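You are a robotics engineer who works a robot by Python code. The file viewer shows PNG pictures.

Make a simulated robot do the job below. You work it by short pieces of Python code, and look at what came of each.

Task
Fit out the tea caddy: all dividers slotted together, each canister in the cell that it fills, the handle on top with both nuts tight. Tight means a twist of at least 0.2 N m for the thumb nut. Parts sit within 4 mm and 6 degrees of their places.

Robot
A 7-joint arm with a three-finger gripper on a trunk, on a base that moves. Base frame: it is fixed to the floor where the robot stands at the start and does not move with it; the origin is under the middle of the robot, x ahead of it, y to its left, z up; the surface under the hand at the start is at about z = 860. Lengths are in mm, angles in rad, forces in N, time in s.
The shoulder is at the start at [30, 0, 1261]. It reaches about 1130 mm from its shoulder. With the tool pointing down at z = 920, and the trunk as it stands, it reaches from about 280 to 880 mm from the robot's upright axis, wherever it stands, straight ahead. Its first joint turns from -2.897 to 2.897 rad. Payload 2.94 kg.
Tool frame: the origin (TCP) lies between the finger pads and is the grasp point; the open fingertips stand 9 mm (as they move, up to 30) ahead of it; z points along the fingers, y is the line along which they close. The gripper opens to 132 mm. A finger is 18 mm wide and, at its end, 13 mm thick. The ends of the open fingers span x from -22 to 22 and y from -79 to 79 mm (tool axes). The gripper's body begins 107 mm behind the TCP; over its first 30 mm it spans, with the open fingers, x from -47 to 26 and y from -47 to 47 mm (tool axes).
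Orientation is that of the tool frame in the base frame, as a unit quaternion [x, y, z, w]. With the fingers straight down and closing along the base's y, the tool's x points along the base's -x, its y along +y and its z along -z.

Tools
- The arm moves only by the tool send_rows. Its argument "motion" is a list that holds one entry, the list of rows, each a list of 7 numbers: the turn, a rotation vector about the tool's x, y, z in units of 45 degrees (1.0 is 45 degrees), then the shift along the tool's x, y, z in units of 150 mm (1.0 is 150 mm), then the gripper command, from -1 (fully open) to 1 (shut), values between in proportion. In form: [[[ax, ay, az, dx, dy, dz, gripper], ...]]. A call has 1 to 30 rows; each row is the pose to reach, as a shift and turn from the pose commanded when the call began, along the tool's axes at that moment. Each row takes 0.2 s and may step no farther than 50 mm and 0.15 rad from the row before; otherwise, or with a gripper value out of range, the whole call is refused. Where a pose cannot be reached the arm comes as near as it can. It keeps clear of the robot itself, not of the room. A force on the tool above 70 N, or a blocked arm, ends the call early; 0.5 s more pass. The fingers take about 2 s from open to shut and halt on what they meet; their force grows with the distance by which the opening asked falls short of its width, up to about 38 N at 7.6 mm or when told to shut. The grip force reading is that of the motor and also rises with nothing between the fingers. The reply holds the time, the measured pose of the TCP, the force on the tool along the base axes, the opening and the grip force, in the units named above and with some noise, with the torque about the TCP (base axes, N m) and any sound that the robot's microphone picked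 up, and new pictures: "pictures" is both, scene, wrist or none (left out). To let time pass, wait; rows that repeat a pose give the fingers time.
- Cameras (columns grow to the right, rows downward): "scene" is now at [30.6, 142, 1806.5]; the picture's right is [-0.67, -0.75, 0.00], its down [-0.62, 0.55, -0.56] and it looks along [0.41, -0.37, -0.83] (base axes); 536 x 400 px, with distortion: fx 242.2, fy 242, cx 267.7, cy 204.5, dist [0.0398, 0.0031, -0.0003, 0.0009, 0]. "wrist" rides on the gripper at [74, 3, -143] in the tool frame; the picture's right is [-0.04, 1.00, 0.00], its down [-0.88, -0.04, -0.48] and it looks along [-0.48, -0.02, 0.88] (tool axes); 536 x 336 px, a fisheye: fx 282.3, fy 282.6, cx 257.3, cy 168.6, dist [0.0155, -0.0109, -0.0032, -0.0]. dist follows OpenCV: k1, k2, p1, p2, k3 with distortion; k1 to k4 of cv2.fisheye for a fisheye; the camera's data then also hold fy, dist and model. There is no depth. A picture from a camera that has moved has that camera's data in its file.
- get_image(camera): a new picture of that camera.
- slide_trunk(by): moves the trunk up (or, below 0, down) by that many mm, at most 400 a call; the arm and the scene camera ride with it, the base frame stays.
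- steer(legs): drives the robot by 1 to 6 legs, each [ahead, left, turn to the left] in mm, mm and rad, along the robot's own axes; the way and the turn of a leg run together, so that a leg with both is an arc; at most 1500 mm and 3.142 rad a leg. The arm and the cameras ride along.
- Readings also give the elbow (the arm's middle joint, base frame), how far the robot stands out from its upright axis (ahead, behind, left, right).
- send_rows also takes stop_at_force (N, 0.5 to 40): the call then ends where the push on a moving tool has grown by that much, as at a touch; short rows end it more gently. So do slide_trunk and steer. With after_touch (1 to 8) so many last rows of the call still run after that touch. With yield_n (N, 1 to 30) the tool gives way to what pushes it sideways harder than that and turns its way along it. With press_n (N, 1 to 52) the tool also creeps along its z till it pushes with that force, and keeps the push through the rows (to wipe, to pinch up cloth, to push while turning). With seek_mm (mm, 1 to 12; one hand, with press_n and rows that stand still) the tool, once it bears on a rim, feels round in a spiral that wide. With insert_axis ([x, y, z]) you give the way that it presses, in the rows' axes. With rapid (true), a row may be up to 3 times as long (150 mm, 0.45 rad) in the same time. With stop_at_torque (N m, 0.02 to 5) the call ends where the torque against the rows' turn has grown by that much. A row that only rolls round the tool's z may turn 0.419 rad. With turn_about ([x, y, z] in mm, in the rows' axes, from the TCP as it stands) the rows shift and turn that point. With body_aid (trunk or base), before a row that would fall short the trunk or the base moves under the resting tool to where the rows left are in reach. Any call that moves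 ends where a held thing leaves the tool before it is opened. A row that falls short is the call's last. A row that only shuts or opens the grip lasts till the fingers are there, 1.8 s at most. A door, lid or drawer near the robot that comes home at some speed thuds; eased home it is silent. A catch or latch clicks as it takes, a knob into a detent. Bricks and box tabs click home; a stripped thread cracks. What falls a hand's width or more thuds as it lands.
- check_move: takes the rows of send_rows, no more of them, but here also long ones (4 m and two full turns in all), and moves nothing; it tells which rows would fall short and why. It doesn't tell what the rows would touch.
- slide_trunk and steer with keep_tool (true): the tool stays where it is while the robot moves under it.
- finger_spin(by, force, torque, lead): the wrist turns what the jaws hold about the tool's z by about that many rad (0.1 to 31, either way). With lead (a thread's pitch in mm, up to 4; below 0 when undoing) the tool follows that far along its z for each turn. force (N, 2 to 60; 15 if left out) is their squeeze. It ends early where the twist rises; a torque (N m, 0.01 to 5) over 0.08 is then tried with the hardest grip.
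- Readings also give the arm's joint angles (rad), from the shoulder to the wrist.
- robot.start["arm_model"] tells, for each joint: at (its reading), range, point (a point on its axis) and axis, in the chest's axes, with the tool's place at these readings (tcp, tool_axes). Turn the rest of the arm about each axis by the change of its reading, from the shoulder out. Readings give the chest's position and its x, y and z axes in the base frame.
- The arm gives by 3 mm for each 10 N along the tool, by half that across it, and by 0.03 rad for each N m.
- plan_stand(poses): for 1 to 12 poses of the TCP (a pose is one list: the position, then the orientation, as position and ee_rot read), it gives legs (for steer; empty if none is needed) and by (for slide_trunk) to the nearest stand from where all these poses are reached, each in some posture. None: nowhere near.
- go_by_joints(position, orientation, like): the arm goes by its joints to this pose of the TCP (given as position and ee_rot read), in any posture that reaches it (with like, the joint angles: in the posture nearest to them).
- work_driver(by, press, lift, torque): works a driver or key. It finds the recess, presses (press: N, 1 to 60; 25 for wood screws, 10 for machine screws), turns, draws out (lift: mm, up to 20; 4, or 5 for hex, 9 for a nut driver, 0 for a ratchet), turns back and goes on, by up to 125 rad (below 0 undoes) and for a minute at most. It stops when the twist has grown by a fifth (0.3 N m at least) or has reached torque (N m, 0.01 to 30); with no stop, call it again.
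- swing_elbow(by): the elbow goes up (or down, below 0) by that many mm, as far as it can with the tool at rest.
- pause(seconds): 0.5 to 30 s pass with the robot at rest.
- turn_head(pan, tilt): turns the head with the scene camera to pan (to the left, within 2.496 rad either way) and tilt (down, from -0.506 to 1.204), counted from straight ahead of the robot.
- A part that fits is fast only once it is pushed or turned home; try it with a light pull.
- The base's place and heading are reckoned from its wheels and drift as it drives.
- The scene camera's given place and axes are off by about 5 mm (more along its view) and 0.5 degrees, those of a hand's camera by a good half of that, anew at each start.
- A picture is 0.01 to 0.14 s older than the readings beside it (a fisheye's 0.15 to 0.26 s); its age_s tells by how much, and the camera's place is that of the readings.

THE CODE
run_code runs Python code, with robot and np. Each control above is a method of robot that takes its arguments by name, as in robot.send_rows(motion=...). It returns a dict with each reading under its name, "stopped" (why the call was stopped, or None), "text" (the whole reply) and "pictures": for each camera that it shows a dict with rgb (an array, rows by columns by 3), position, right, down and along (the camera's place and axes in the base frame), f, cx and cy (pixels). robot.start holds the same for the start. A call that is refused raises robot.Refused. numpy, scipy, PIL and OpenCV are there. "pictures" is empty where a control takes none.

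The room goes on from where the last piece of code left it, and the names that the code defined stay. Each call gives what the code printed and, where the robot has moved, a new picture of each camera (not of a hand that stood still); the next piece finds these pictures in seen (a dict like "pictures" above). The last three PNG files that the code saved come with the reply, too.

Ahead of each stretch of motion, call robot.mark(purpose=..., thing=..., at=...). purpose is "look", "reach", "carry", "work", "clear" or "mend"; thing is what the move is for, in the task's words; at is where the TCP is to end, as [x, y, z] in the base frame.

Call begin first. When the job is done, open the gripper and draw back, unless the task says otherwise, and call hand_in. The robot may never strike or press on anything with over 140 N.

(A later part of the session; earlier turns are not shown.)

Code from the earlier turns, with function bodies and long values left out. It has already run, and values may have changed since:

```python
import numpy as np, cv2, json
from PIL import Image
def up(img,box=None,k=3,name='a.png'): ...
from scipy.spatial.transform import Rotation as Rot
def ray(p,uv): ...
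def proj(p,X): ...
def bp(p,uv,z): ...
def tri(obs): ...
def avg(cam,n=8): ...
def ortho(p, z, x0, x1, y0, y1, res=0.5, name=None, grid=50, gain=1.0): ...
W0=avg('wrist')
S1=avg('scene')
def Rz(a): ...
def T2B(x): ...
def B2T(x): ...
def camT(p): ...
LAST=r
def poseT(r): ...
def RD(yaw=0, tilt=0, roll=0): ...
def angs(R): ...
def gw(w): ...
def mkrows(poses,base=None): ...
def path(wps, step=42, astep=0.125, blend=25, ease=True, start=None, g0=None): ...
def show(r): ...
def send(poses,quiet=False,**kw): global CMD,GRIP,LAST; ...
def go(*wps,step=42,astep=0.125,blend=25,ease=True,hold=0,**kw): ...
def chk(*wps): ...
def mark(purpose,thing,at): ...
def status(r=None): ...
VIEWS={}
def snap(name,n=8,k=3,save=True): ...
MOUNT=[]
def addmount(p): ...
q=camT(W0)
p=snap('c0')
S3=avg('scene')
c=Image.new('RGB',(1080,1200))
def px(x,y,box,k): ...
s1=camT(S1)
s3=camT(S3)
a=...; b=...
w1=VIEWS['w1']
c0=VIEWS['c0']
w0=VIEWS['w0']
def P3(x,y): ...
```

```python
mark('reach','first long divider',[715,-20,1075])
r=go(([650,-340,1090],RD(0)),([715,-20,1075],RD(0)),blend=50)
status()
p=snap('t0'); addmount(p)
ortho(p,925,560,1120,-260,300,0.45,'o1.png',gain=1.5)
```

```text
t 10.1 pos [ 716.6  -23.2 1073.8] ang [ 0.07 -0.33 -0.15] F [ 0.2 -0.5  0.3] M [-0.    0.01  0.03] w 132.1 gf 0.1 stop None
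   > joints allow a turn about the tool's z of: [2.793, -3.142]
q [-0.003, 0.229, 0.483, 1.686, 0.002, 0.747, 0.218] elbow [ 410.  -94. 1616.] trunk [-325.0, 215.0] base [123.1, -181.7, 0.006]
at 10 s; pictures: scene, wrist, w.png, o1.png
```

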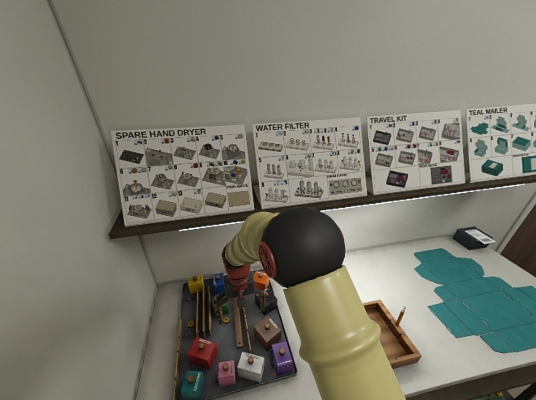

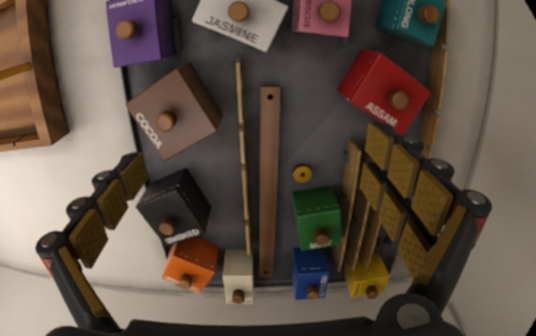

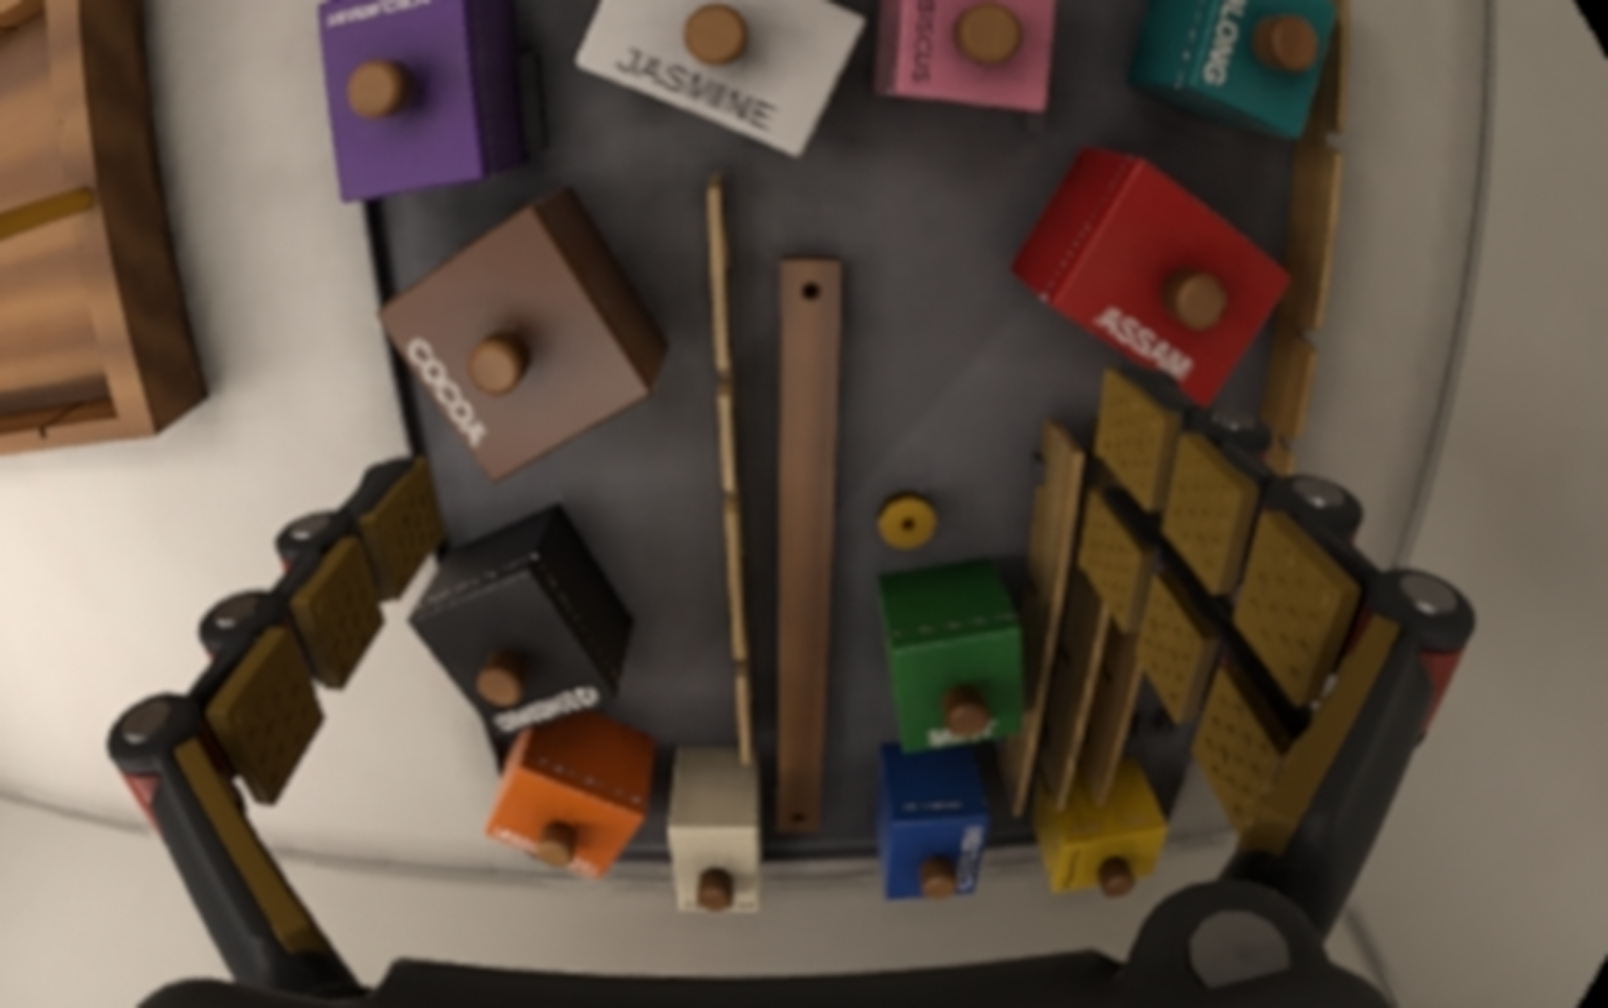

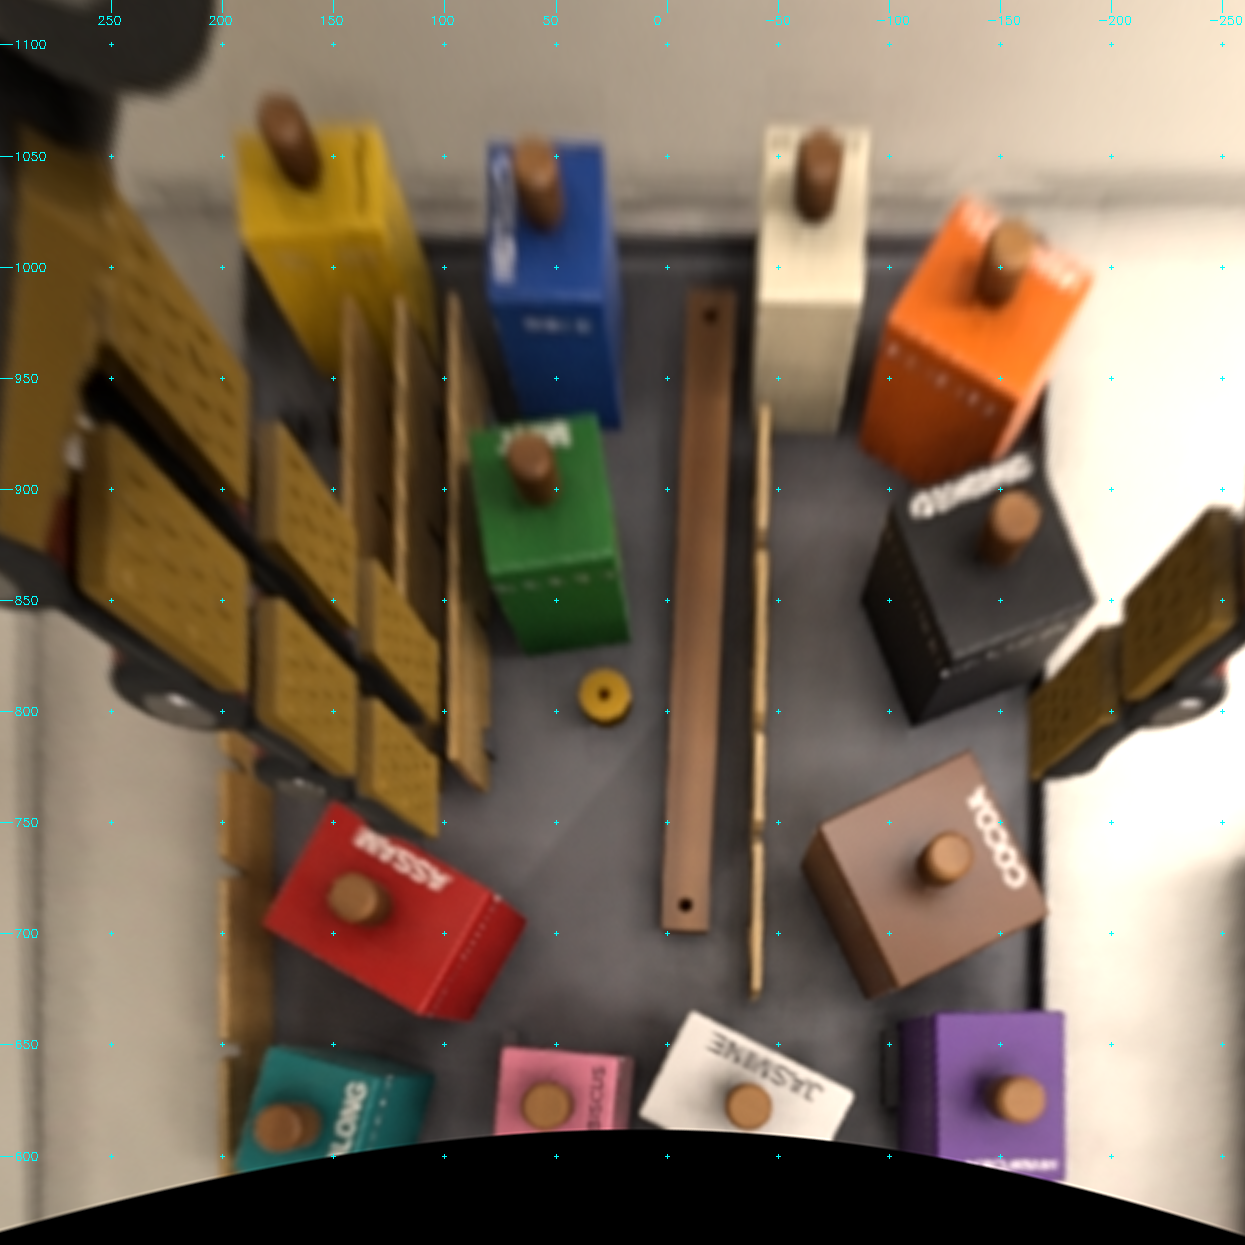

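```python
for m in MOUNT: print(m[0].round(2), Rot.from_matrix(MOUNT[0][1].T@m[1]).as_rotvec().round(4))
from scipy.ndimage import map_coordinates, gaussian_filter
def nominal():
    t=np.mean([m[0] for m in MOUNT],0); R=Rot.from_matrix(np.array([m[1] for m in MOUNT])).mean().as_matrix(); return t,R
def camR(p): 
    U,_,Vt=np.linalg.svd(np.array([p['right'],p['down'],p['along']]).T); return U@Vt
def corr(p,c,e=None):
    # c: mount correction (3 mm, 3 mrad in camera axes); e: extra world correction of this view (3 mm, 3 mrad)
    q=dict(p); R=p['_R'] if '_R' in p else p.setdefault('_R',camR(p))
    pos=p['position']+R@c[:3]; R2=R@Rot.from_rotvec(c[3:6]*1e-3).as_matrix()
    if e is not None: pos=pos+e[:3]; R2=Rot.from_rotvec(e[3:6]*1e-3).as_matrix()@R2
    q['position']=pos; q['right'],q['down'],q['along']=R2.T; q.pop('_R',None); return q
MASK_OPEN=np.zeros((336,536),np.uint8)
for poly in [[(432,452),(450,535),(405,605),(390,630),(345,695),(330,725),(275,810),(255,815),(330,940),(400,950),(400,1008),(120,1008),(210,960),(100,750),(120,700),(185,680),(195,610),(270,570),(275,520),(345,500),(375,458)],
             [(1098,360),(1170,365),(1195,400),(1265,415),(1280,470),(1350,480),(1375,565),(1465,575),(1482,630),(1335,950),(1400,1008),(400,1008),(400,950),(1110,945),(1150,895),(1230,860),(1185,750),(1175,725),(1130,655),(1075,570),(1080,490),(1092,470)]]:
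    cv2.fillPoly(MASK_OPEN,[np.round(np.array(poly)/3).astype(np.int32)],1)
MASK_OPEN=cv2.dilate(MASK_OPEN,np.ones((5,5),np.uint8))
def findedge(p,uv,nrm,w=3.0,mode='edge',mask=None):
    img=p['f32']; ts=np.arange(-w-1,w+1.01,0.25)
    if '_sp' not in p:
        from scipy.ndimage import spline_filter
        p['_sp']=[spline_filter(gaussian_filter(img[...,c],0.5),3) for c in range(3)]
    tg=np.stack([-nrm[:,1],nrm[:,0]],1); prof=0
    for o in(-0.7,0,0.7):
        xs=uv[:,None,0]+ts[None]*nrm[:,None,0]+o*tg[:,None,0]; ys=uv[:,None,1]+ts[None]*nrm[:,None,1]+o*tg[:,None,1]
        prof=prof+np.stack([map_coordinates(p['_sp'][c],[ys,xs],order=3,prefilter=False,mode='nearest') for c in range(3)],-1)/3
    if mode=='edge': g=np.linalg.norm(prof[:,6:]-prof[:,:-6],axis=2)/1.5; tt=ts[3:-3]
    elif mode=='dark': g=-prof.mean(2); g=g-g.min(1,keepdims=True); tt=ts
    elif mode=='bright': g=prof.mean(2); g=g-g.min(1,keepdims=True); tt=ts
    i=np.argmax(g,1); ok=(i>0)&(i<g.shape[1]-1); i=np.clip(i,1,g.shape[1]-2); k=np.arange(len(i))
    a,b,c=g[k,i-1],g[k,i],g[k,i+1]; d=0.5*(a-c)/np.minimum(a-2*b+c,-1e-9)
    t=tt[i]+0.25*np.clip(d,-1,1)
    ok&=(uv[:,0]>4)&(uv[:,0]<531)&(uv[:,1]>4)&(uv[:,1]<331)
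    if mask is not None: ok&=mask[np.clip(uv[:,1].round().astype(int),0,335),np.clip(uv[:,0].round().astype(int),0,535)]==0
    return uv+t[:,None]*nrm, ok, b
def seg(a,b,n,m=0.1):
    s_=np.linspace(m,1-m,n)[:,None]; a=np.array(a,float); b=np.array(b,float)
    return a+(b-a)*s_, np.tile((b-a)/np.linalg.norm(b-a),(n,1))
def circ(c,rad,n=16):
    a=np.arange(n)*2*np.pi/n
    return np.array(c)+rad*np.c_[np.cos(a),np.sin(a),0*a], np.c_[-np.sin(a),np.cos(a),0*a]
def cat(L): return np.vstack([l[0] for l in L]),np.vstack([l[1] for l in L])
def rect(c,yaw,a,b,z,n=8):
    R=Rz(np.radians(yaw)); C=[np.array([c[0],c[1],z])+R@np.array([sx*a/2,sy*b/2,0]) for sx,sy in[(1,1),(-1,1),(-1,-1),(1,-1)]]
    return cat([seg(C[i],C[(i+1)%4],n) for i in range(4)])
def draw(p,pts,box=None,k=3,name='a.png',gain=1.3,col=(0,255,0),ret=False):
    box=box or (0,0,536,336)
    im=np.clip(cv2.resize(p['f32'][box[1]:box[3],box[0]:box[2]],None,fx=k,fy=k,interpolation=cv2.INTER_CUBIC)*gain,0,255).astype(np.uint8)
    if pts is not None:
        for u_,v_ in proj(p,pts):
            if np.isfinite(u_): cv2.circle(im,(int(round(((u_-box[0]+.5)*k-.5)*4)),int(round(((v_-box[1]+.5)*k-.5)*4))),5,col,-1,cv2.LINE_AA,2)
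    if ret: return im
    Image.fromarray(im).save(name)
# first guesses from the top view
CAN={'purple':[626,-150,0,78,58],'brown':[728,-119,27,84,78],'red':[706,124,-30,58,84],'white':[622,-36,-30,53,84],'pink':[621,50,-3,53,47],'teal':[618,160,-17,58,53],
     'green':[897,57,5,65,58],'black':[872,-147,25,72,66],'orange':[985,-143,-32,65,65],'cream':[1024,-68,0,78,47],'blue':[1020,54,0,72,53],'yellow':[1040,160,5,50,65]}
ortho(w1,925,560,1120,-260,300,0.45,'o1.png',gain=1.5)
ortho(w0,925,560,1120,-260,300,0.45,'o2.png',gain=1.5)
```

```text
[  74.37    3.59 -143.  ] [ 0. -0. -0.]
[  72.99    4.4  -143.1 ] [ 0.007  -0.0004  0.0031]
[  73.01    3.64 -144.07] [ 0.0044  0.0042 -0.0003]
[  74.01    5.28 -143.29] [ 0.0069  0.0018 -0.0003]
at 10 s; pictures: o1.png, o2.png
```

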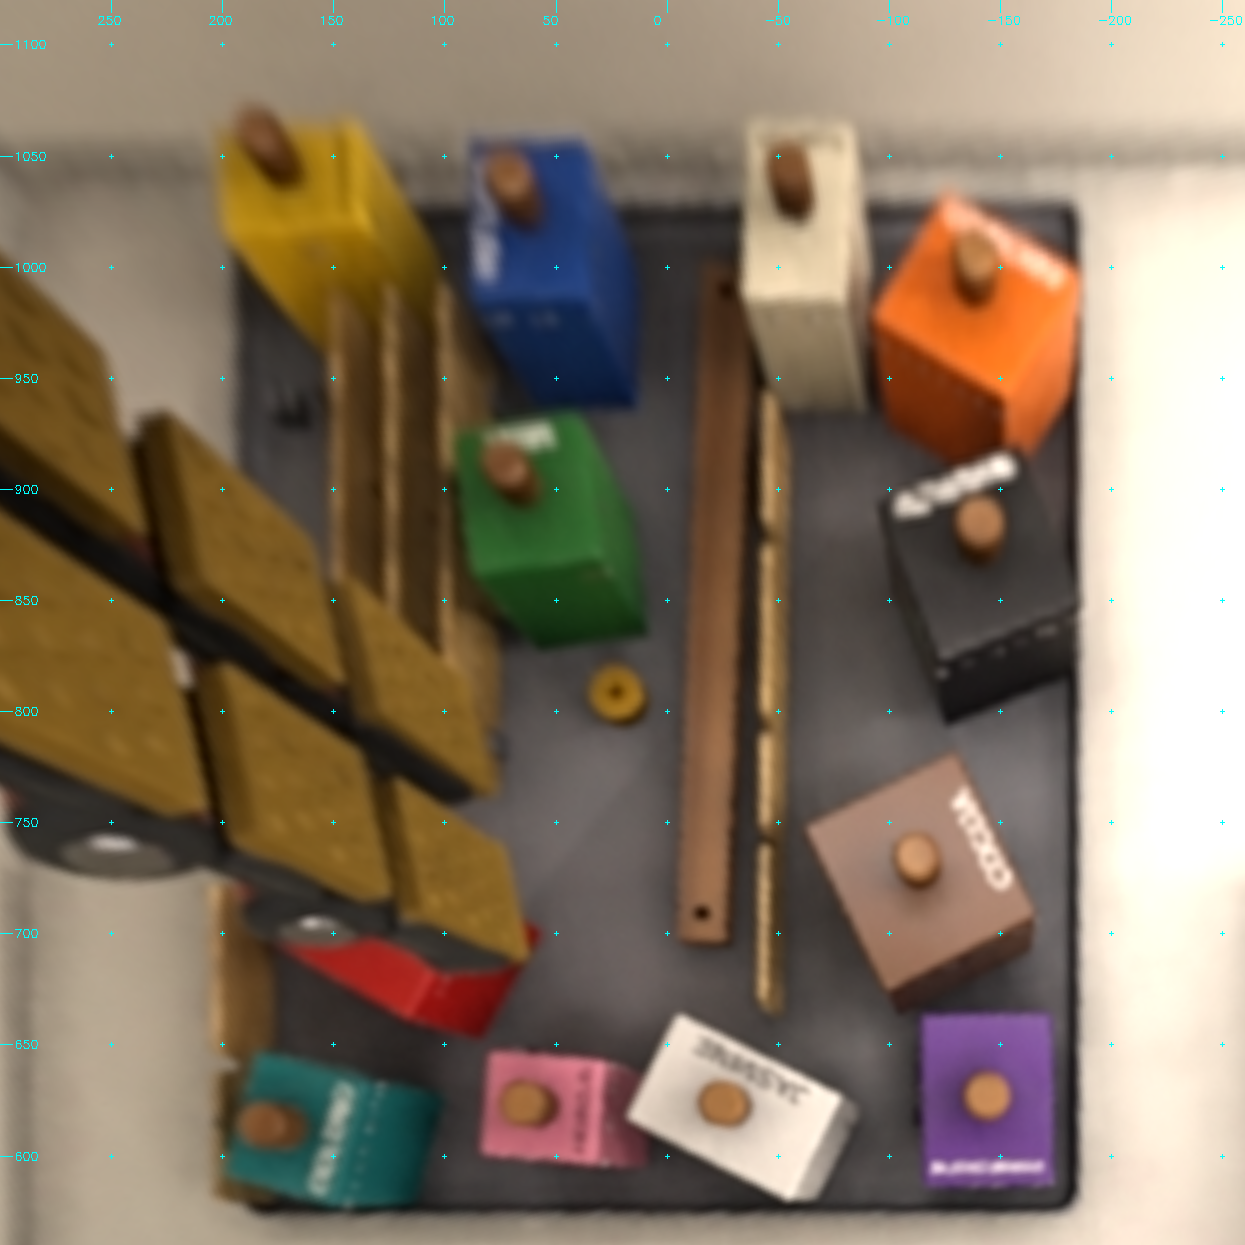

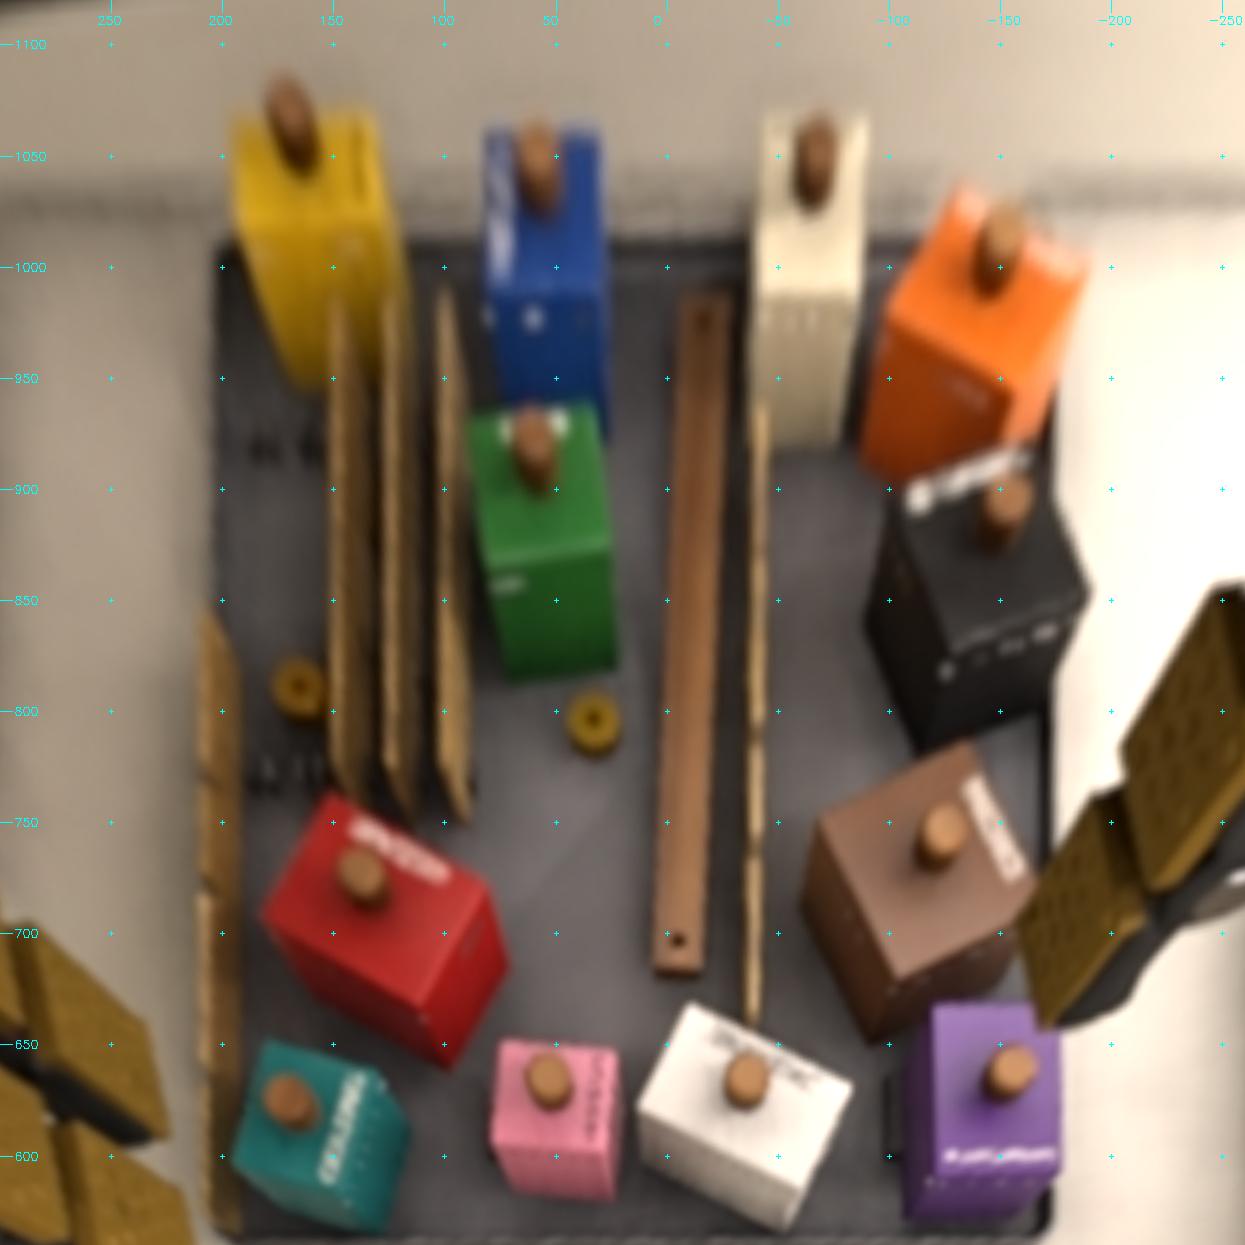

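```python
import time
t0=VIEWS['t0']
time.sleep(1.0)
for i in range(3):
    rr=robot.get_image(camera='wrist'); q=camT(rr['pictures']['wrist']); print(rr.keys() if i==0 else '',q['position']-t0['position'],q['age_s'])
q=camT(avg('wrist',8))
print(cv2.phaseCorrelate(t0['f32'][20:150,100:430].mean(2).astype(np.float64),q['f32'][20:150,100:430].mean(2).astype(np.float64)), np.abs(q['f32']-t0['f32']).mean())
print(np.abs(seen['wrist']['rgb'].astype(float)-t0['f32']).mean(), camT(seen['wrist'])['position']-t0['position'])
print(LAST['text'])
```

```text
dict_keys(['stopped', 'text', 'taken', 'pictures']) [1.13686838e-13 2.84217094e-14 0.00000000e+00] 0.236
 [1.13686838e-13 2.84217094e-14 0.00000000e+00] 0.236
 [1.13686838e-13 2.84217094e-14 0.00000000e+00] 0.236
((-0.010116695787303343, 0.49952241441775413), 0.9993352634988187) 0.39650634
0.9311656468402038 [1.13686838e-13 2.84217094e-14 0.00000000e+00]
clock: 10.1
position: [695.0, -176.0, 1073.8]
ee_rot: [0.107, 0.994, -0.001, -0.003]
ft_force: [0.1, -0.5, 0.3]
ft_torque: [0.0, 0.01, 0.03]
gripper_width: 132.1
grasp_force: 0.1
joint angles: [-0.003, 0.229, 0.483, 1.686, 0.002, 0.747, 0.218]
elbow: [380.0, -179.5, 1616.0]
joints allow a turn about the tool's z of: [2.793, -3.142]
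trunk travel left (down, up): [-325.0, 215.0]
robot x, y, heading: [123.1, -181.7, 0.006]
stands out: [627.0, 302.0, 274.0, 270.0]
chest position: [127.5, -178.4, 1259.7]
chest axes: [[1.0, 0.0045, -0.0046], [-0.0045, 1.0, -0.001], [0.0046, 0.001, 1.0]]
head pan, tilt: [-0.452, 0.55]
at 10 s; pictures: none, as the robot has not moved
```

```python
from scipy.sparse import lil_matrix
PAR={}; SIG={}; PRI={}
def setp(k,v,s): PAR[k]=np.array(v,float).reshape(-1); PRI[k]=PAR[k].copy(); SIG[k]=np.ones_like(PAR[k])*np.array(s,float)
setp('mount',np.zeros(6),[3,3,3,5,5,5])
setp('e_w0',[-2,-2,0,0,0,0],[8,8,2,4,4,8]); setp('e_w1',[0,-6,0,0,0,0],[6,6,2,5,5,5])
for k in('c0','t0'): setp('e_'+k,np.zeros(6),[.3,.3,.3,1,1,1])
CAN.update({'purple':[626,-150,0,77,58],'brown':[728,-120,27,82,77],'red':[707,130,-30,63,83],'white':[622,-36,-28,53,83],'pink':[621,52,-3,47,53],'teal':[616,160,-17,58,53],
     'green':[898,57,5,64,58],'black':[872,-147,25,72,65],'orange':[984,-145,-32,64,71],'cream':[1024,-67,-1,77,47],'blue':[1020,55,0,71,53],'yellow':[1040,162,3,47,64]})
for k,v in CAN.items(): setp(k,v,[20,20,15,10,10])
setp('hz',[925,944,9.5,864],[10,10,3,6])   # lid top, knob top, knob radius, tray floor
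setp('caddy',[643,-471,0,217,290,12,22,909],[10,10,5,10,10,3,3,10])
def canedges(P,k,campos=None):
    c=P[k]; zt,zk,rk,z0=P['hz']
    return cat([rect(c[:2],c[2],c[3],c[4],zt,7),circ([c[0],c[1],zk],rk,12),rect(c[:2],c[2],c[3],c[4],z0,4)])
def cadedges(P,k='caddy'):
    c=P[k]
    return cat([rect(c[:2],c[2],c[3],c[4],c[7],30),rect(c[:2],c[2],c[3]+2*c[5],c[4]+2*c[6],c[7],30)])
MODEL={k:(canedges,[k,'hz']) for k in CAN}; MODEL['caddy']=(cadedges,['caddy'])
def raybox(o,X,c,yaw,a,b,z0,z1):
    R=Rz(np.radians(yaw)); o_=(o-np.array([c[0],c[1],0]))@R; X_=(X-np.array([c[0],c[1],0]))@R; d=X_-o_
    lo=np.array([-a/2,-b/2,z0]); hi=np.array([a/2,b/2,z1]); d=np.where(np.abs(d)<1e-9,1e-9,d)
    t1=(lo-o_)/d; t2=(hi-o_)/d; tn=np.minimum(t1,t2).max(1); tf=np.maximum(t1,t2).min(1)
    return (tn<tf)&(tn<1)&(tf>0)
def visible(p,X,name,present):
    v=np.ones(len(X),bool); zt,zk,rk,z0=PAR['hz']
    for k in present:
        if k not in CAN: continue
        c=PAR[k]; m=-0.6 if k==name else 3
        v&=~raybox(p['position'],X,c,c[2],c[3]+2*m,c[4]+2*m,z0+0.3,zt+m)
        hk=raybox(p['position'],X,c,0,2*rk+4,2*rk+4,zt,zk+2)
        if k==name: hk&=X[:,2]<zk-1
        v&=~hk
    return v
def vcam(vn,P=None):
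    P=P or PAR; return corr(VIEWS[vn],P['mount'],P.get('e_'+vn))
def collect(use,w=2.5,thr=5):
    obs=[]
    for vn,names in use.items():
        p=vcam(vn); V=VIEWS[vn]; mask=V.get('mask',MASK_OPEN)
        for k in names:
            out=MODEL[k][0](PAR,k); X,T=out[:2]; mode=MODEL[k][2] if len(MODEL[k])>2 else 'edge'
            uv=proj(p,X); d=proj(p,X+T*0.5)-uv; d/=np.linalg.norm(d,axis=1)[:,None]+1e-12; n=np.c_[-d[:,1],d[:,0]]
            f,ok,st=findedge(V,uv,n,w,mode,mask); ok&=st>thr; ok&=visible(p,X,k,names)
            if ok.sum(): obs.append((vn,k,np.where(ok)[0],f[ok],n[ok]))
    return obs
def solve(obs,free,sig=0.35,verbose=True):
    idx={}; n=0
    for k in free: idx[k]=slice(n,n+len(PAR[k])); n+=len(PAR[k])
    x0=np.concatenate([PAR[k] for k in free])
    def res1(P,o,cams):
        vn,k,i,f,nr=o
        if vn not in cams: cams[vn]=vcam(vn,P)
        return ((proj(cams[vn],MODEL[k][0](P,k)[0][i])-f)*nr).sum(1)/sig
    x=x0.copy(); pri=np.concatenate([PRI[k] for k in free]); sg=np.concatenate([SIG[k] for k in free])
    for it in range(4):
        P=dict(PAR); P.update({k:x[idx[k]] for k in free}); cams={}
        H=np.diag(1/sg**2); g=(x-pri)/sg**2; allr=[]
        pc={}
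        for o in obs:
            r0=res1(P,o,cams); allr.append(r0); wgt=1/(1+(r0/1.5)**2)
            deps=[k for k in ['mount','e_'+o[0]]+MODEL[o[1]][1] if k in idx]; cols=[];J=[]
            for k in deps:
                for j in range(len(PAR[k])):
                    Q=dict(P); Q[k]=P[k].copy(); Q[k][j]+=1e-2
                    cc=pc.setdefault((k,j),{}) if k in('mount','e_'+o[0]) else cams
                    J.append((res1(Q,o,cc)-r0)/1e-2); cols.append(idx[k].start+j)
            if not J: continue
            J=np.array(J).T; H[np.ix_(cols,cols)]+=J.T@(J*wgt[:,None])*0.4; g[cols]+=J.T@(r0*wgt)*0.4
        x=x-np.linalg.solve(H,g)
    C=np.sqrt(np.diag(np.linalg.inv(H)))
    for k in free: PAR[k]=x[idx[k]].copy()
    a=np.concatenate(allr)*sig
    if verbose:
        print('n',len(a),'median abs px',np.median(np.abs(a)).round(3))
        for k in free: print(k,PAR[k].round(2),'+-',C[idx[k]].round(2))
    return allr
def fit(use,free,ws=(3,2,1.5,1.5),thr=5):
    for i,w in enumerate(ws):
        obs=collect(use,w,thr); solve(obs,free,sig=0.35 if w<2.5 else 0.8,verbose=i==len(ws)-1)
    return obs
def drawfit(vn,names,**kw):
    p=vcam(vn); L=[]
    for k in names:
        X=MODEL[k][0](PAR,k)[0]; L.append(X[visible(p,X,k,names)])
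    return draw(p,np.vstack(L),**kw)
np.set_printoptions(suppress=True,linewidth=200)
ALL=list(CAN)+['caddy']
USE={'w0':ALL,'w1':ALL,'t0':ALL,'c0':ALL}
obs=fit(USE,['e_w0','e_w1','hz','caddy']+list(CAN)+['mount','e_c0','e_t0'],ws=(3,3,3,2,1.5,1.5))
drawfit('t0',ALL,name='a.png'); drawfit('c0',ALL,name='b.png'); drawfit('w1',ALL,name='c.png')
```

```text
n 1975 median abs px 0.216
e_w0 [-4.32 -0.62  4.53 -1.8   3.79 -2.89] +- [0.82 0.89 0.59 1.17 1.26 0.94]
e_w1 [ 5.04 -6.5   2.57 -0.43  6.86 -0.47] +- [0.81 0.82 0.41 1.18 1.4  0.86]
hz [923.92 943.88   9.74 863.31] +- [2.45 2.45 0.07 2.47]
caddy [ 641.46 -471.17    0.55  216.86  291.71   12.45   22.33  906.19] +- [2.59 2.59 0.08 0.37 0.47 0.11 0.18 2.46]
purple [ 626.49 -153.37    1.16   77.75   57.89] +- [2.57 2.58 0.32 0.3  0.28]
brown [ 729.18 -121.76   26.94   81.73   74.9 ] +- [2.58 2.58 0.29 0.32 0.33]
red [709.68 130.12 -29.15  65.05  82.98] +- [2.6  2.61 0.34 0.43 0.36]
white [622.46 -37.89 -26.24  53.82  83.98] +- [2.58 2.58 0.3  0.3  0.29]
pink [621.73  48.72  -4.84  47.59  52.96] +- [2.59 2.59 0.41 0.3  0.28]
teal [611.64 161.39 -15.94  59.01  53.33] +- [2.61 2.62 0.56 0.39 0.43]
green [896.8   56.5    8.5   64.6   59.49] +- [2.65 2.62 0.42 0.48 0.36]
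black [ 872.73 -148.28   22.57   75.56   70.11] +- [2.62 2.59 0.4  0.42 0.42]
orange [ 987.52 -145.64  -31.01   65.63   71.5 ] +- [2.7  2.61 0.52 0.65 0.44]
cream [1023.36  -64.96   -2.19   76.48   47.3 ] +- [2.76 2.62 0.5  0.97 0.4 ]
blue [1018.81   55.48    1.79   70.44   51.87] +- [2.75 2.65 0.63 0.74 0.5 ]
yellow [1035.28  161.41    3.07   47.15   65.13] +- [2.8  2.7  0.77 0.79 0.49]
mount [-0.17  0.42 -0.34  3.77  0.04 -7.93] +- [2.56 2.53 2.47 1.29 1.12 1.36]
e_c0 [-0.04  0.08 -0.58  1.27  0.37 -0.77] +- [0.3  0.3  0.27 0.84 0.87 0.8 ]
e_t0 [ 0.03 -0.08  0.43 -1.39 -0.73  1.12] +- [0.3  0.3  0.27 0.83 0.85 0.79]
at 10 s; pictures: a.png, b.png, c.png
```

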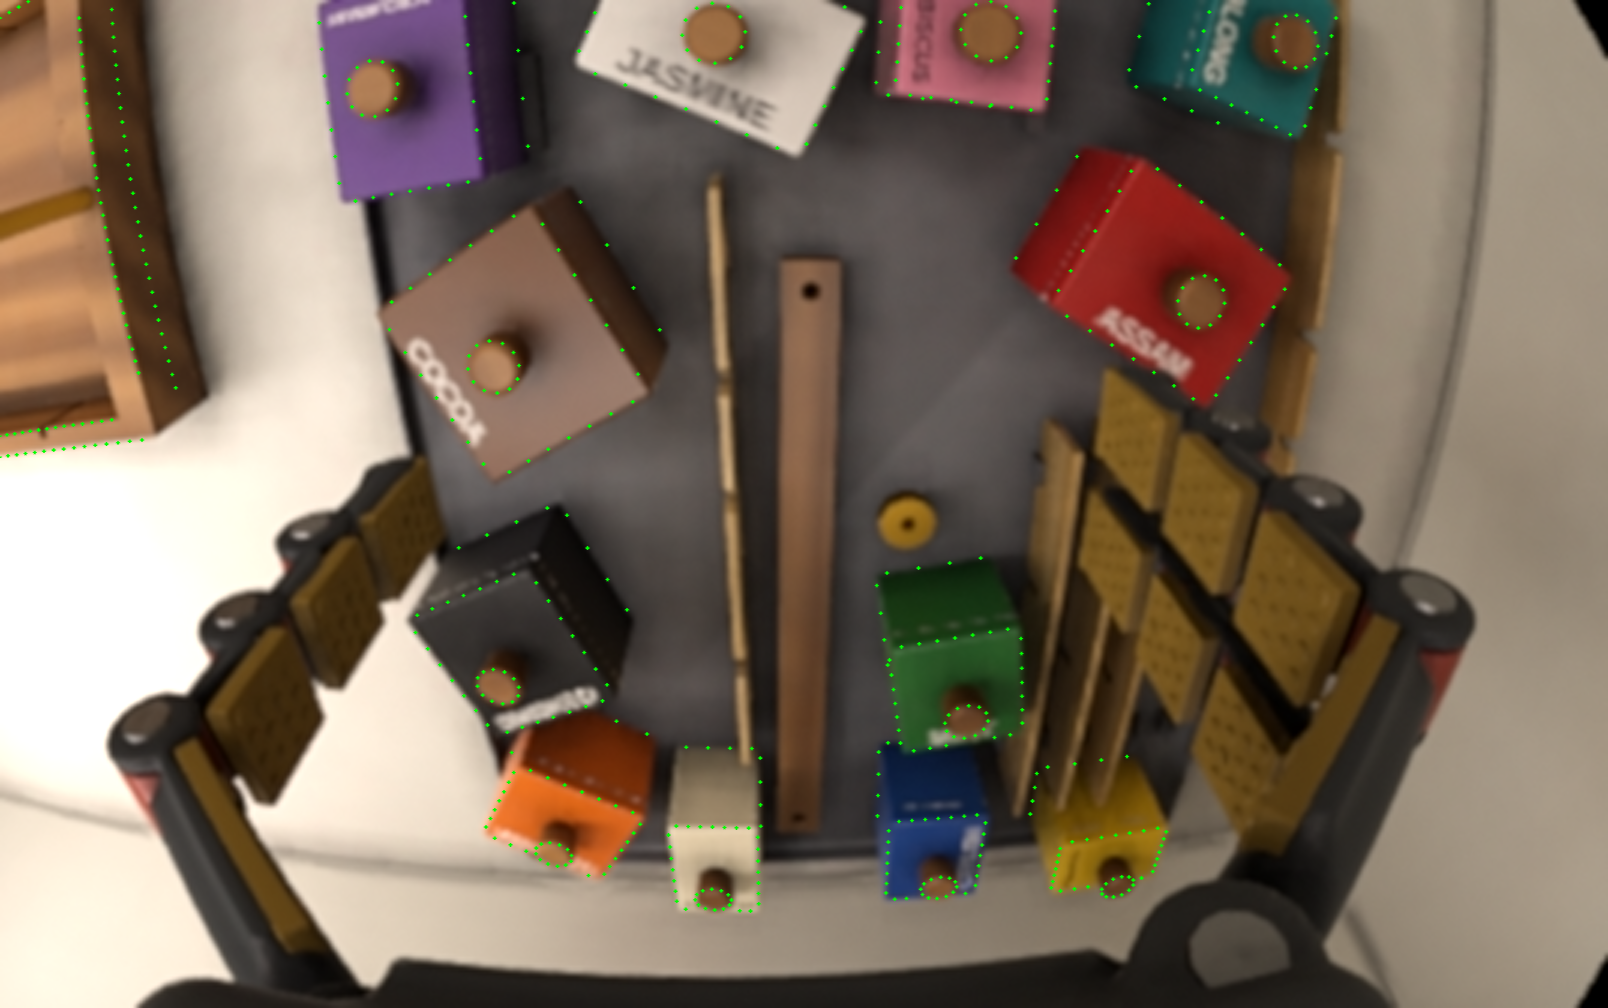

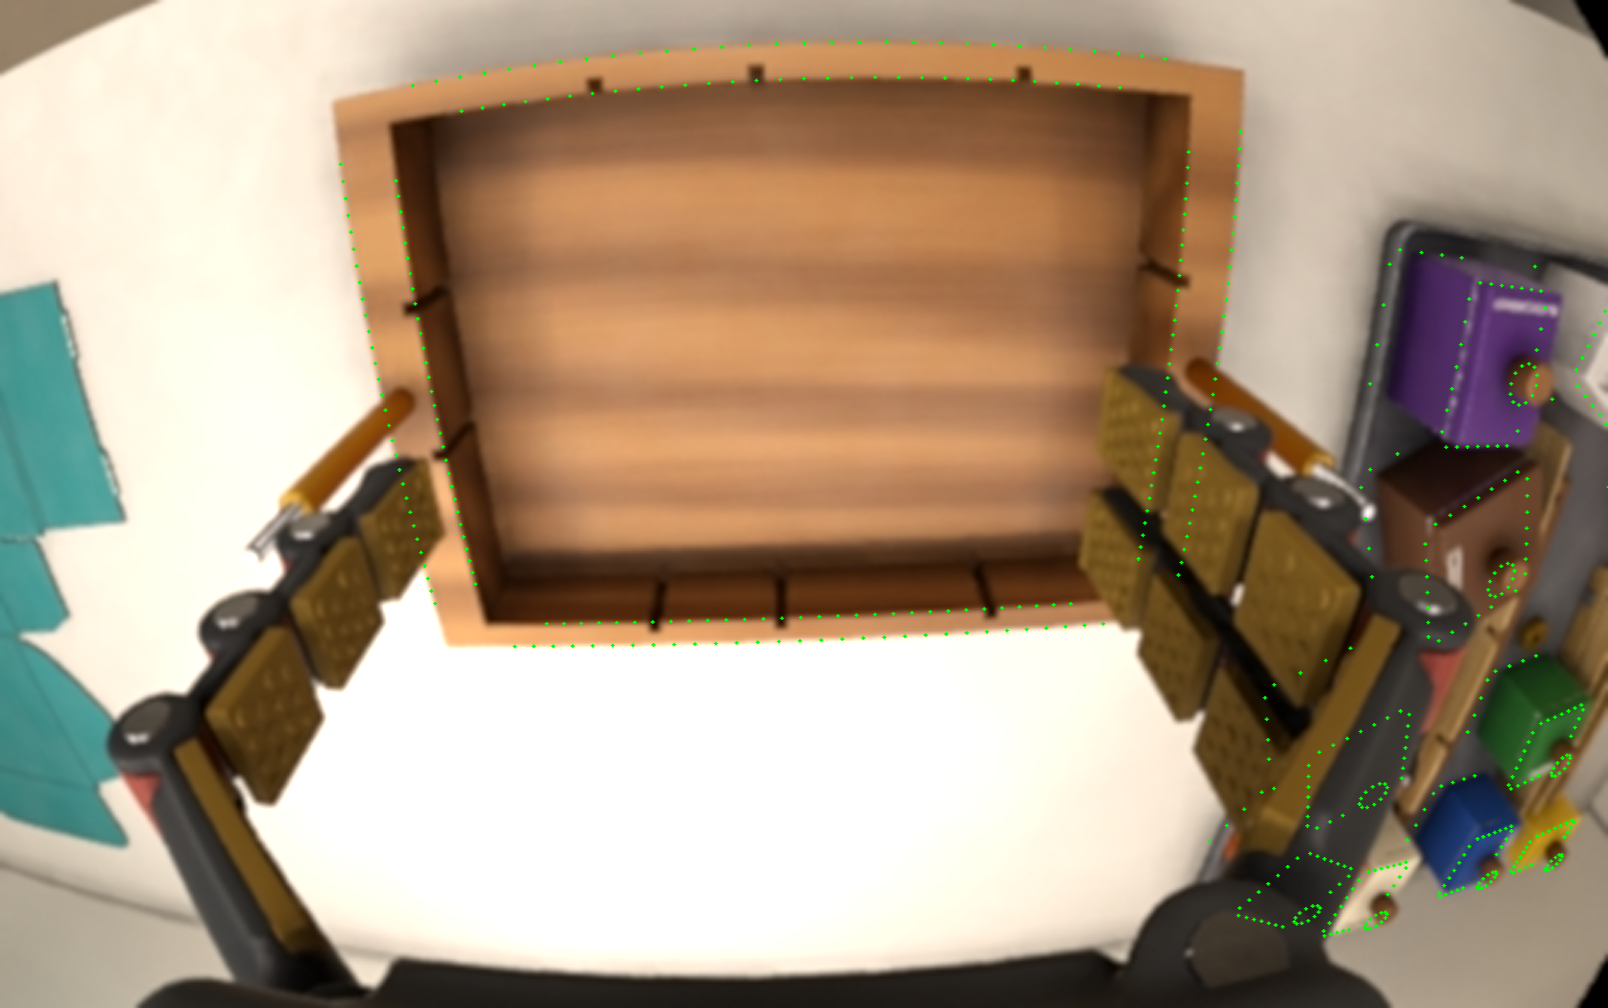

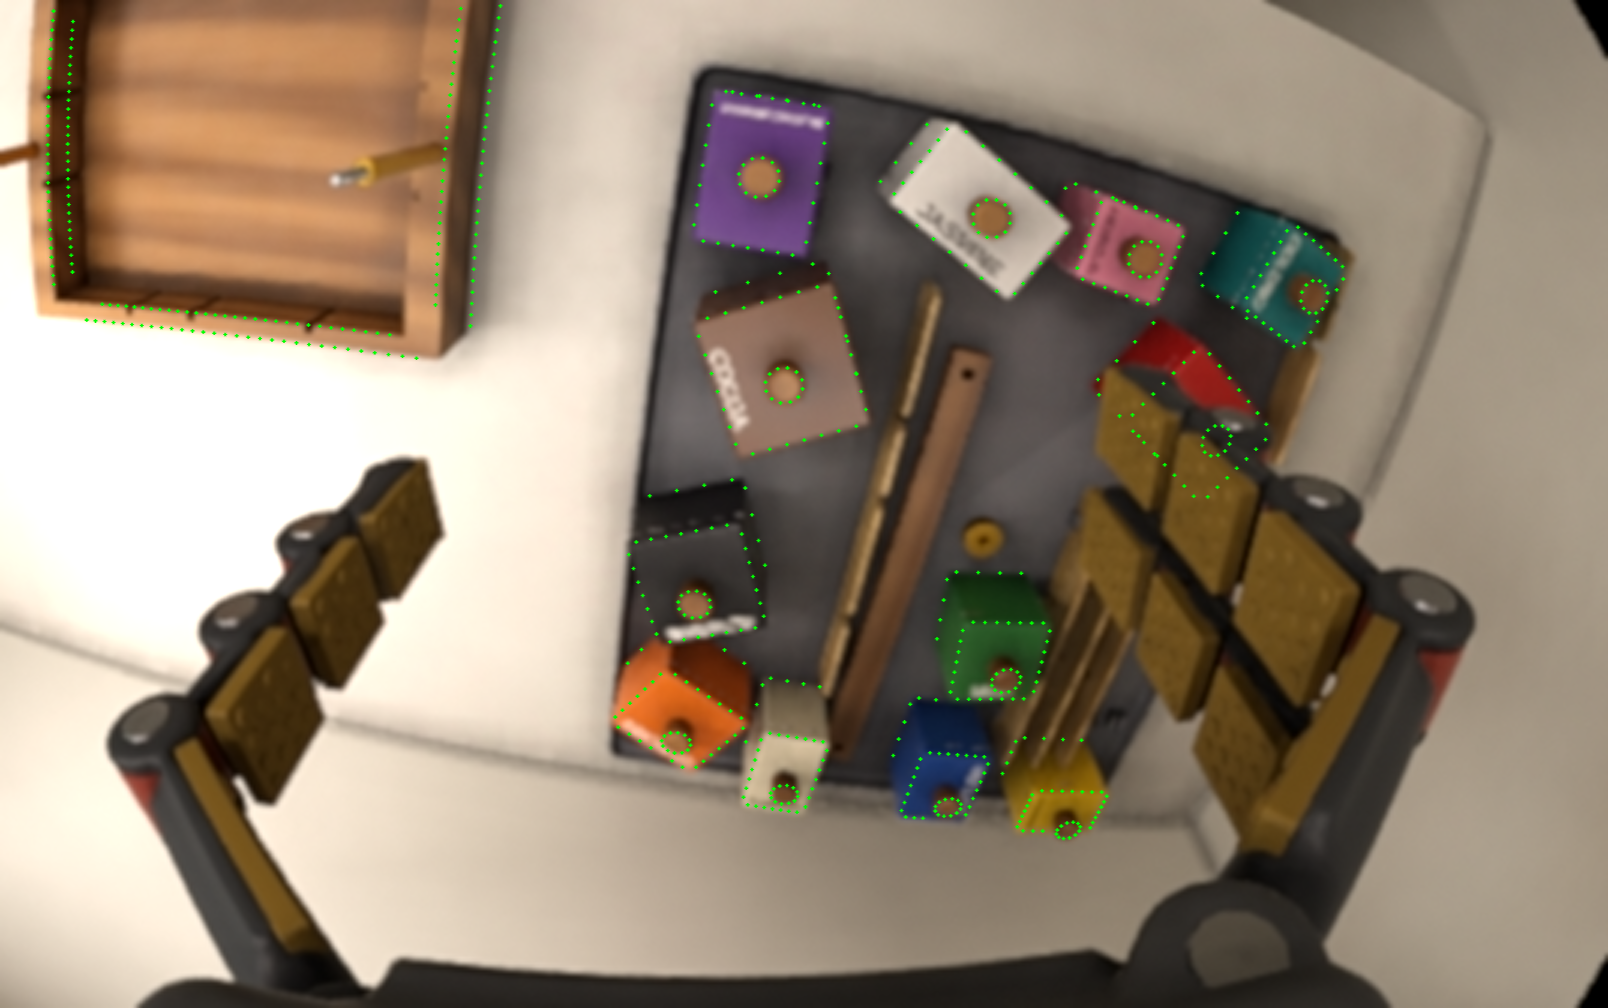

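```python
def cadedges(P,k='caddy'):
    c=P[k]
    return cat([rect(c[:2],c[2],c[3],c[4],c[7],30),rect(c[:2],c[2],c[3]+2*c[5],c[4]+2*c[6],c[7],30),rect(c[:2],c[2],c[3]+2*c[5],c[4]+2*c[6],P['zt'][0],20)])
setp('zt',[860],6); MODEL['caddy']=(cadedges,['caddy','zt'])
_vis=visible
def visible(p,X,name,present):
    v=_vis(p,X,name,present)
    if name=='caddy':
        c=PAR['caddy']; v&=~raybox(p['position'],X,c,c[2],c[3]+2*c[5]-3,c[4]+2*c[6]-3,PAR['zt'][0]+.3,c[7]-0.5)
    return v
print(tri([(t0,P3(158,433)),(w1,P3(441,357))]),tri([(t0,P3(117,417)),(w1,P3(404,335))]))
print(tri([(t0,P3(88,200)),(c0,P3(1196,372))]), tri([(t0,P3(375,90)),(c0,P3(1537,384))]), tri([(t0,P3(494,367)),(c0,P3(1514,575))]),tri([(t0,P3(908,523)),(c0,P3(1536,633))]))
print(tri([(t0,P3(714,897)),(c0,P3(1386,912))]),tri([(t0,P3(1117,885)),(c0,P3(1560,855))]))
setp('caddy',[641,-472,0.3,213,285,12,22,914],[10,10,5,10,10,3,3,10])
setp('e_c0',[0,0,0,0,0,0],[4,4,4,5,5,5]); setp('mount',np.zeros(6),[3,3,3,5,5,5]); setp('e_t0',np.zeros(6),[.3,.3,.3,1,1,1])
setp('e_w0',[-2,-2,0,0,0,0],[8,8,4,4,4,8]); setp('e_w1',[0,-6,0,0,0,0],[6,6,4,5,5,5])
PAR['e_c0'][:3]=[0,-3,0]
obs=fit(USE,['e_w0','e_w1','hz','caddy','zt']+list(CAN)+['mount','e_c0','e_t0'],ws=(4,4,3,3,2,1.5,1.5))
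drawfit('t0',ALL,name='a.png'); drawfit('c0',ALL,name='b.png'); drawfit('w1',ALL,name='c.png')
```

```text
(array([ 750.56175354, -305.75856096,  920.18939158]), [array([ 0. , -0.3]), array([-0. ,  0.2])]) (array([ 739.51476987, -328.06654047,  922.45671795]), [array([ 0. , -0.3]), array([-0. ,  0.2])])
(array([ 638.86277825, -317.96728651,  917.51496681]), [array([0. , 0.1]), array([ 0.1, -0.1])]) (array([ 627.52986132, -147.35863209,  948.71990934]), [array([-0. ,  0.2]), array([ 0.1, -0.1])]) (array([ 727.23488422, -117.87507638,  949.6178406 ]), [array([-0. ,  0.3]), array([ 0. , -0.2])]) (array([830.73481302,  35.38288464, 881.8311852 ]), [array([ 0.2, -0.5]), array([-0.1,  0.4])])
(array([1014.94299508,  -64.69415027,  948.97340563]), [array([0.1, 0.2]), array([-0. , -0.1])]) (array([1027.86814164,  156.09038413,  950.1969549 ]), [array([ 0.1, -0.2]), array([-0.1,  0.2])])
n 2175 median abs px 0.15
e_w0 [-0.96 -0.5  -0.03 -1.81  1.64 -0.85] +- [1.46 1.23 0.94 1.3  1.29 1.1 ]
e_w1 [ 4.78 -6.65 -1.51  3.82  6.19 -1.23] +- [1.   1.1  0.9  1.35 1.41 1.07]
hz [925.67 945.23   9.68 866.19] +- [2.43 2.39 0.08 2.59]
caddy [ 637.89 -474.77   -0.    210.37  281.84   12.06   22.17  912.98] +- [3.12 3.57 0.24 1.26 1.69 0.13 0.18 2.46]
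zt [864.3] +- [2.6]
purple [ 627.   -148.69    0.77   76.57   57.01] +- [2.62 2.65 0.39 0.53 0.42]
brown [ 728.2  -118.46   26.48   80.48   73.57] +- [2.61 2.62 0.36 0.55 0.53]
red [711.23 130.19 -29.54  64.16  82.18] +- [2.7  2.83 0.4  0.56 0.6 ]
white [623.94 -35.32 -26.64  52.77  82.7 ] +- [2.6  2.59 0.37 0.42 0.55]
pink [623.88  50.1   -5.18  46.75  52.28] +- [2.64 2.67 0.46 0.39 0.4 ]
teal [614.68 161.63 -16.16  57.92  52.63] +- [2.76 2.92 0.57 0.5  0.5 ]
green [895.9   56.18   7.93  64.31  58.89] +- [2.94 2.82 0.48 0.6  0.49]
black [ 869.37 -145.66   21.89   74.6    69.06] +- [2.85 2.76 0.46 0.59 0.58]
orange [ 982.64 -143.74  -31.77   64.26   70.55] +- [3.21 2.92 0.55 0.74 0.58]
cream [1020.01  -64.71   -2.69   76.71   46.77] +- [3.34 2.95 0.52 0.94 0.46]
blue [1017.05   54.68    0.78   70.11   51.27] +- [3.37 3.02 0.61 0.81 0.56]
yellow [1035.03  159.71    2.86   46.86   64.89] +- [3.54 3.27 0.79 0.81 0.61]
mount [-0.13 -0.39  1.72  0.55  2.1   0.34] +- [2.57 2.51 2.48 1.41 2.31 3.7 ]
e_c0 [-1.75 -3.25 -1.45 -2.01  0.65 -1.67] +- [2.07 2.78 0.64 1.47 1.71 1.25]
e_t0 [ 0.    0.02 -0.    0.05 -0.34  0.16] +- [0.3  0.3  0.3  0.93 0.93 0.95]
at 10 s; pictures: a.png, b.png, c.png
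```

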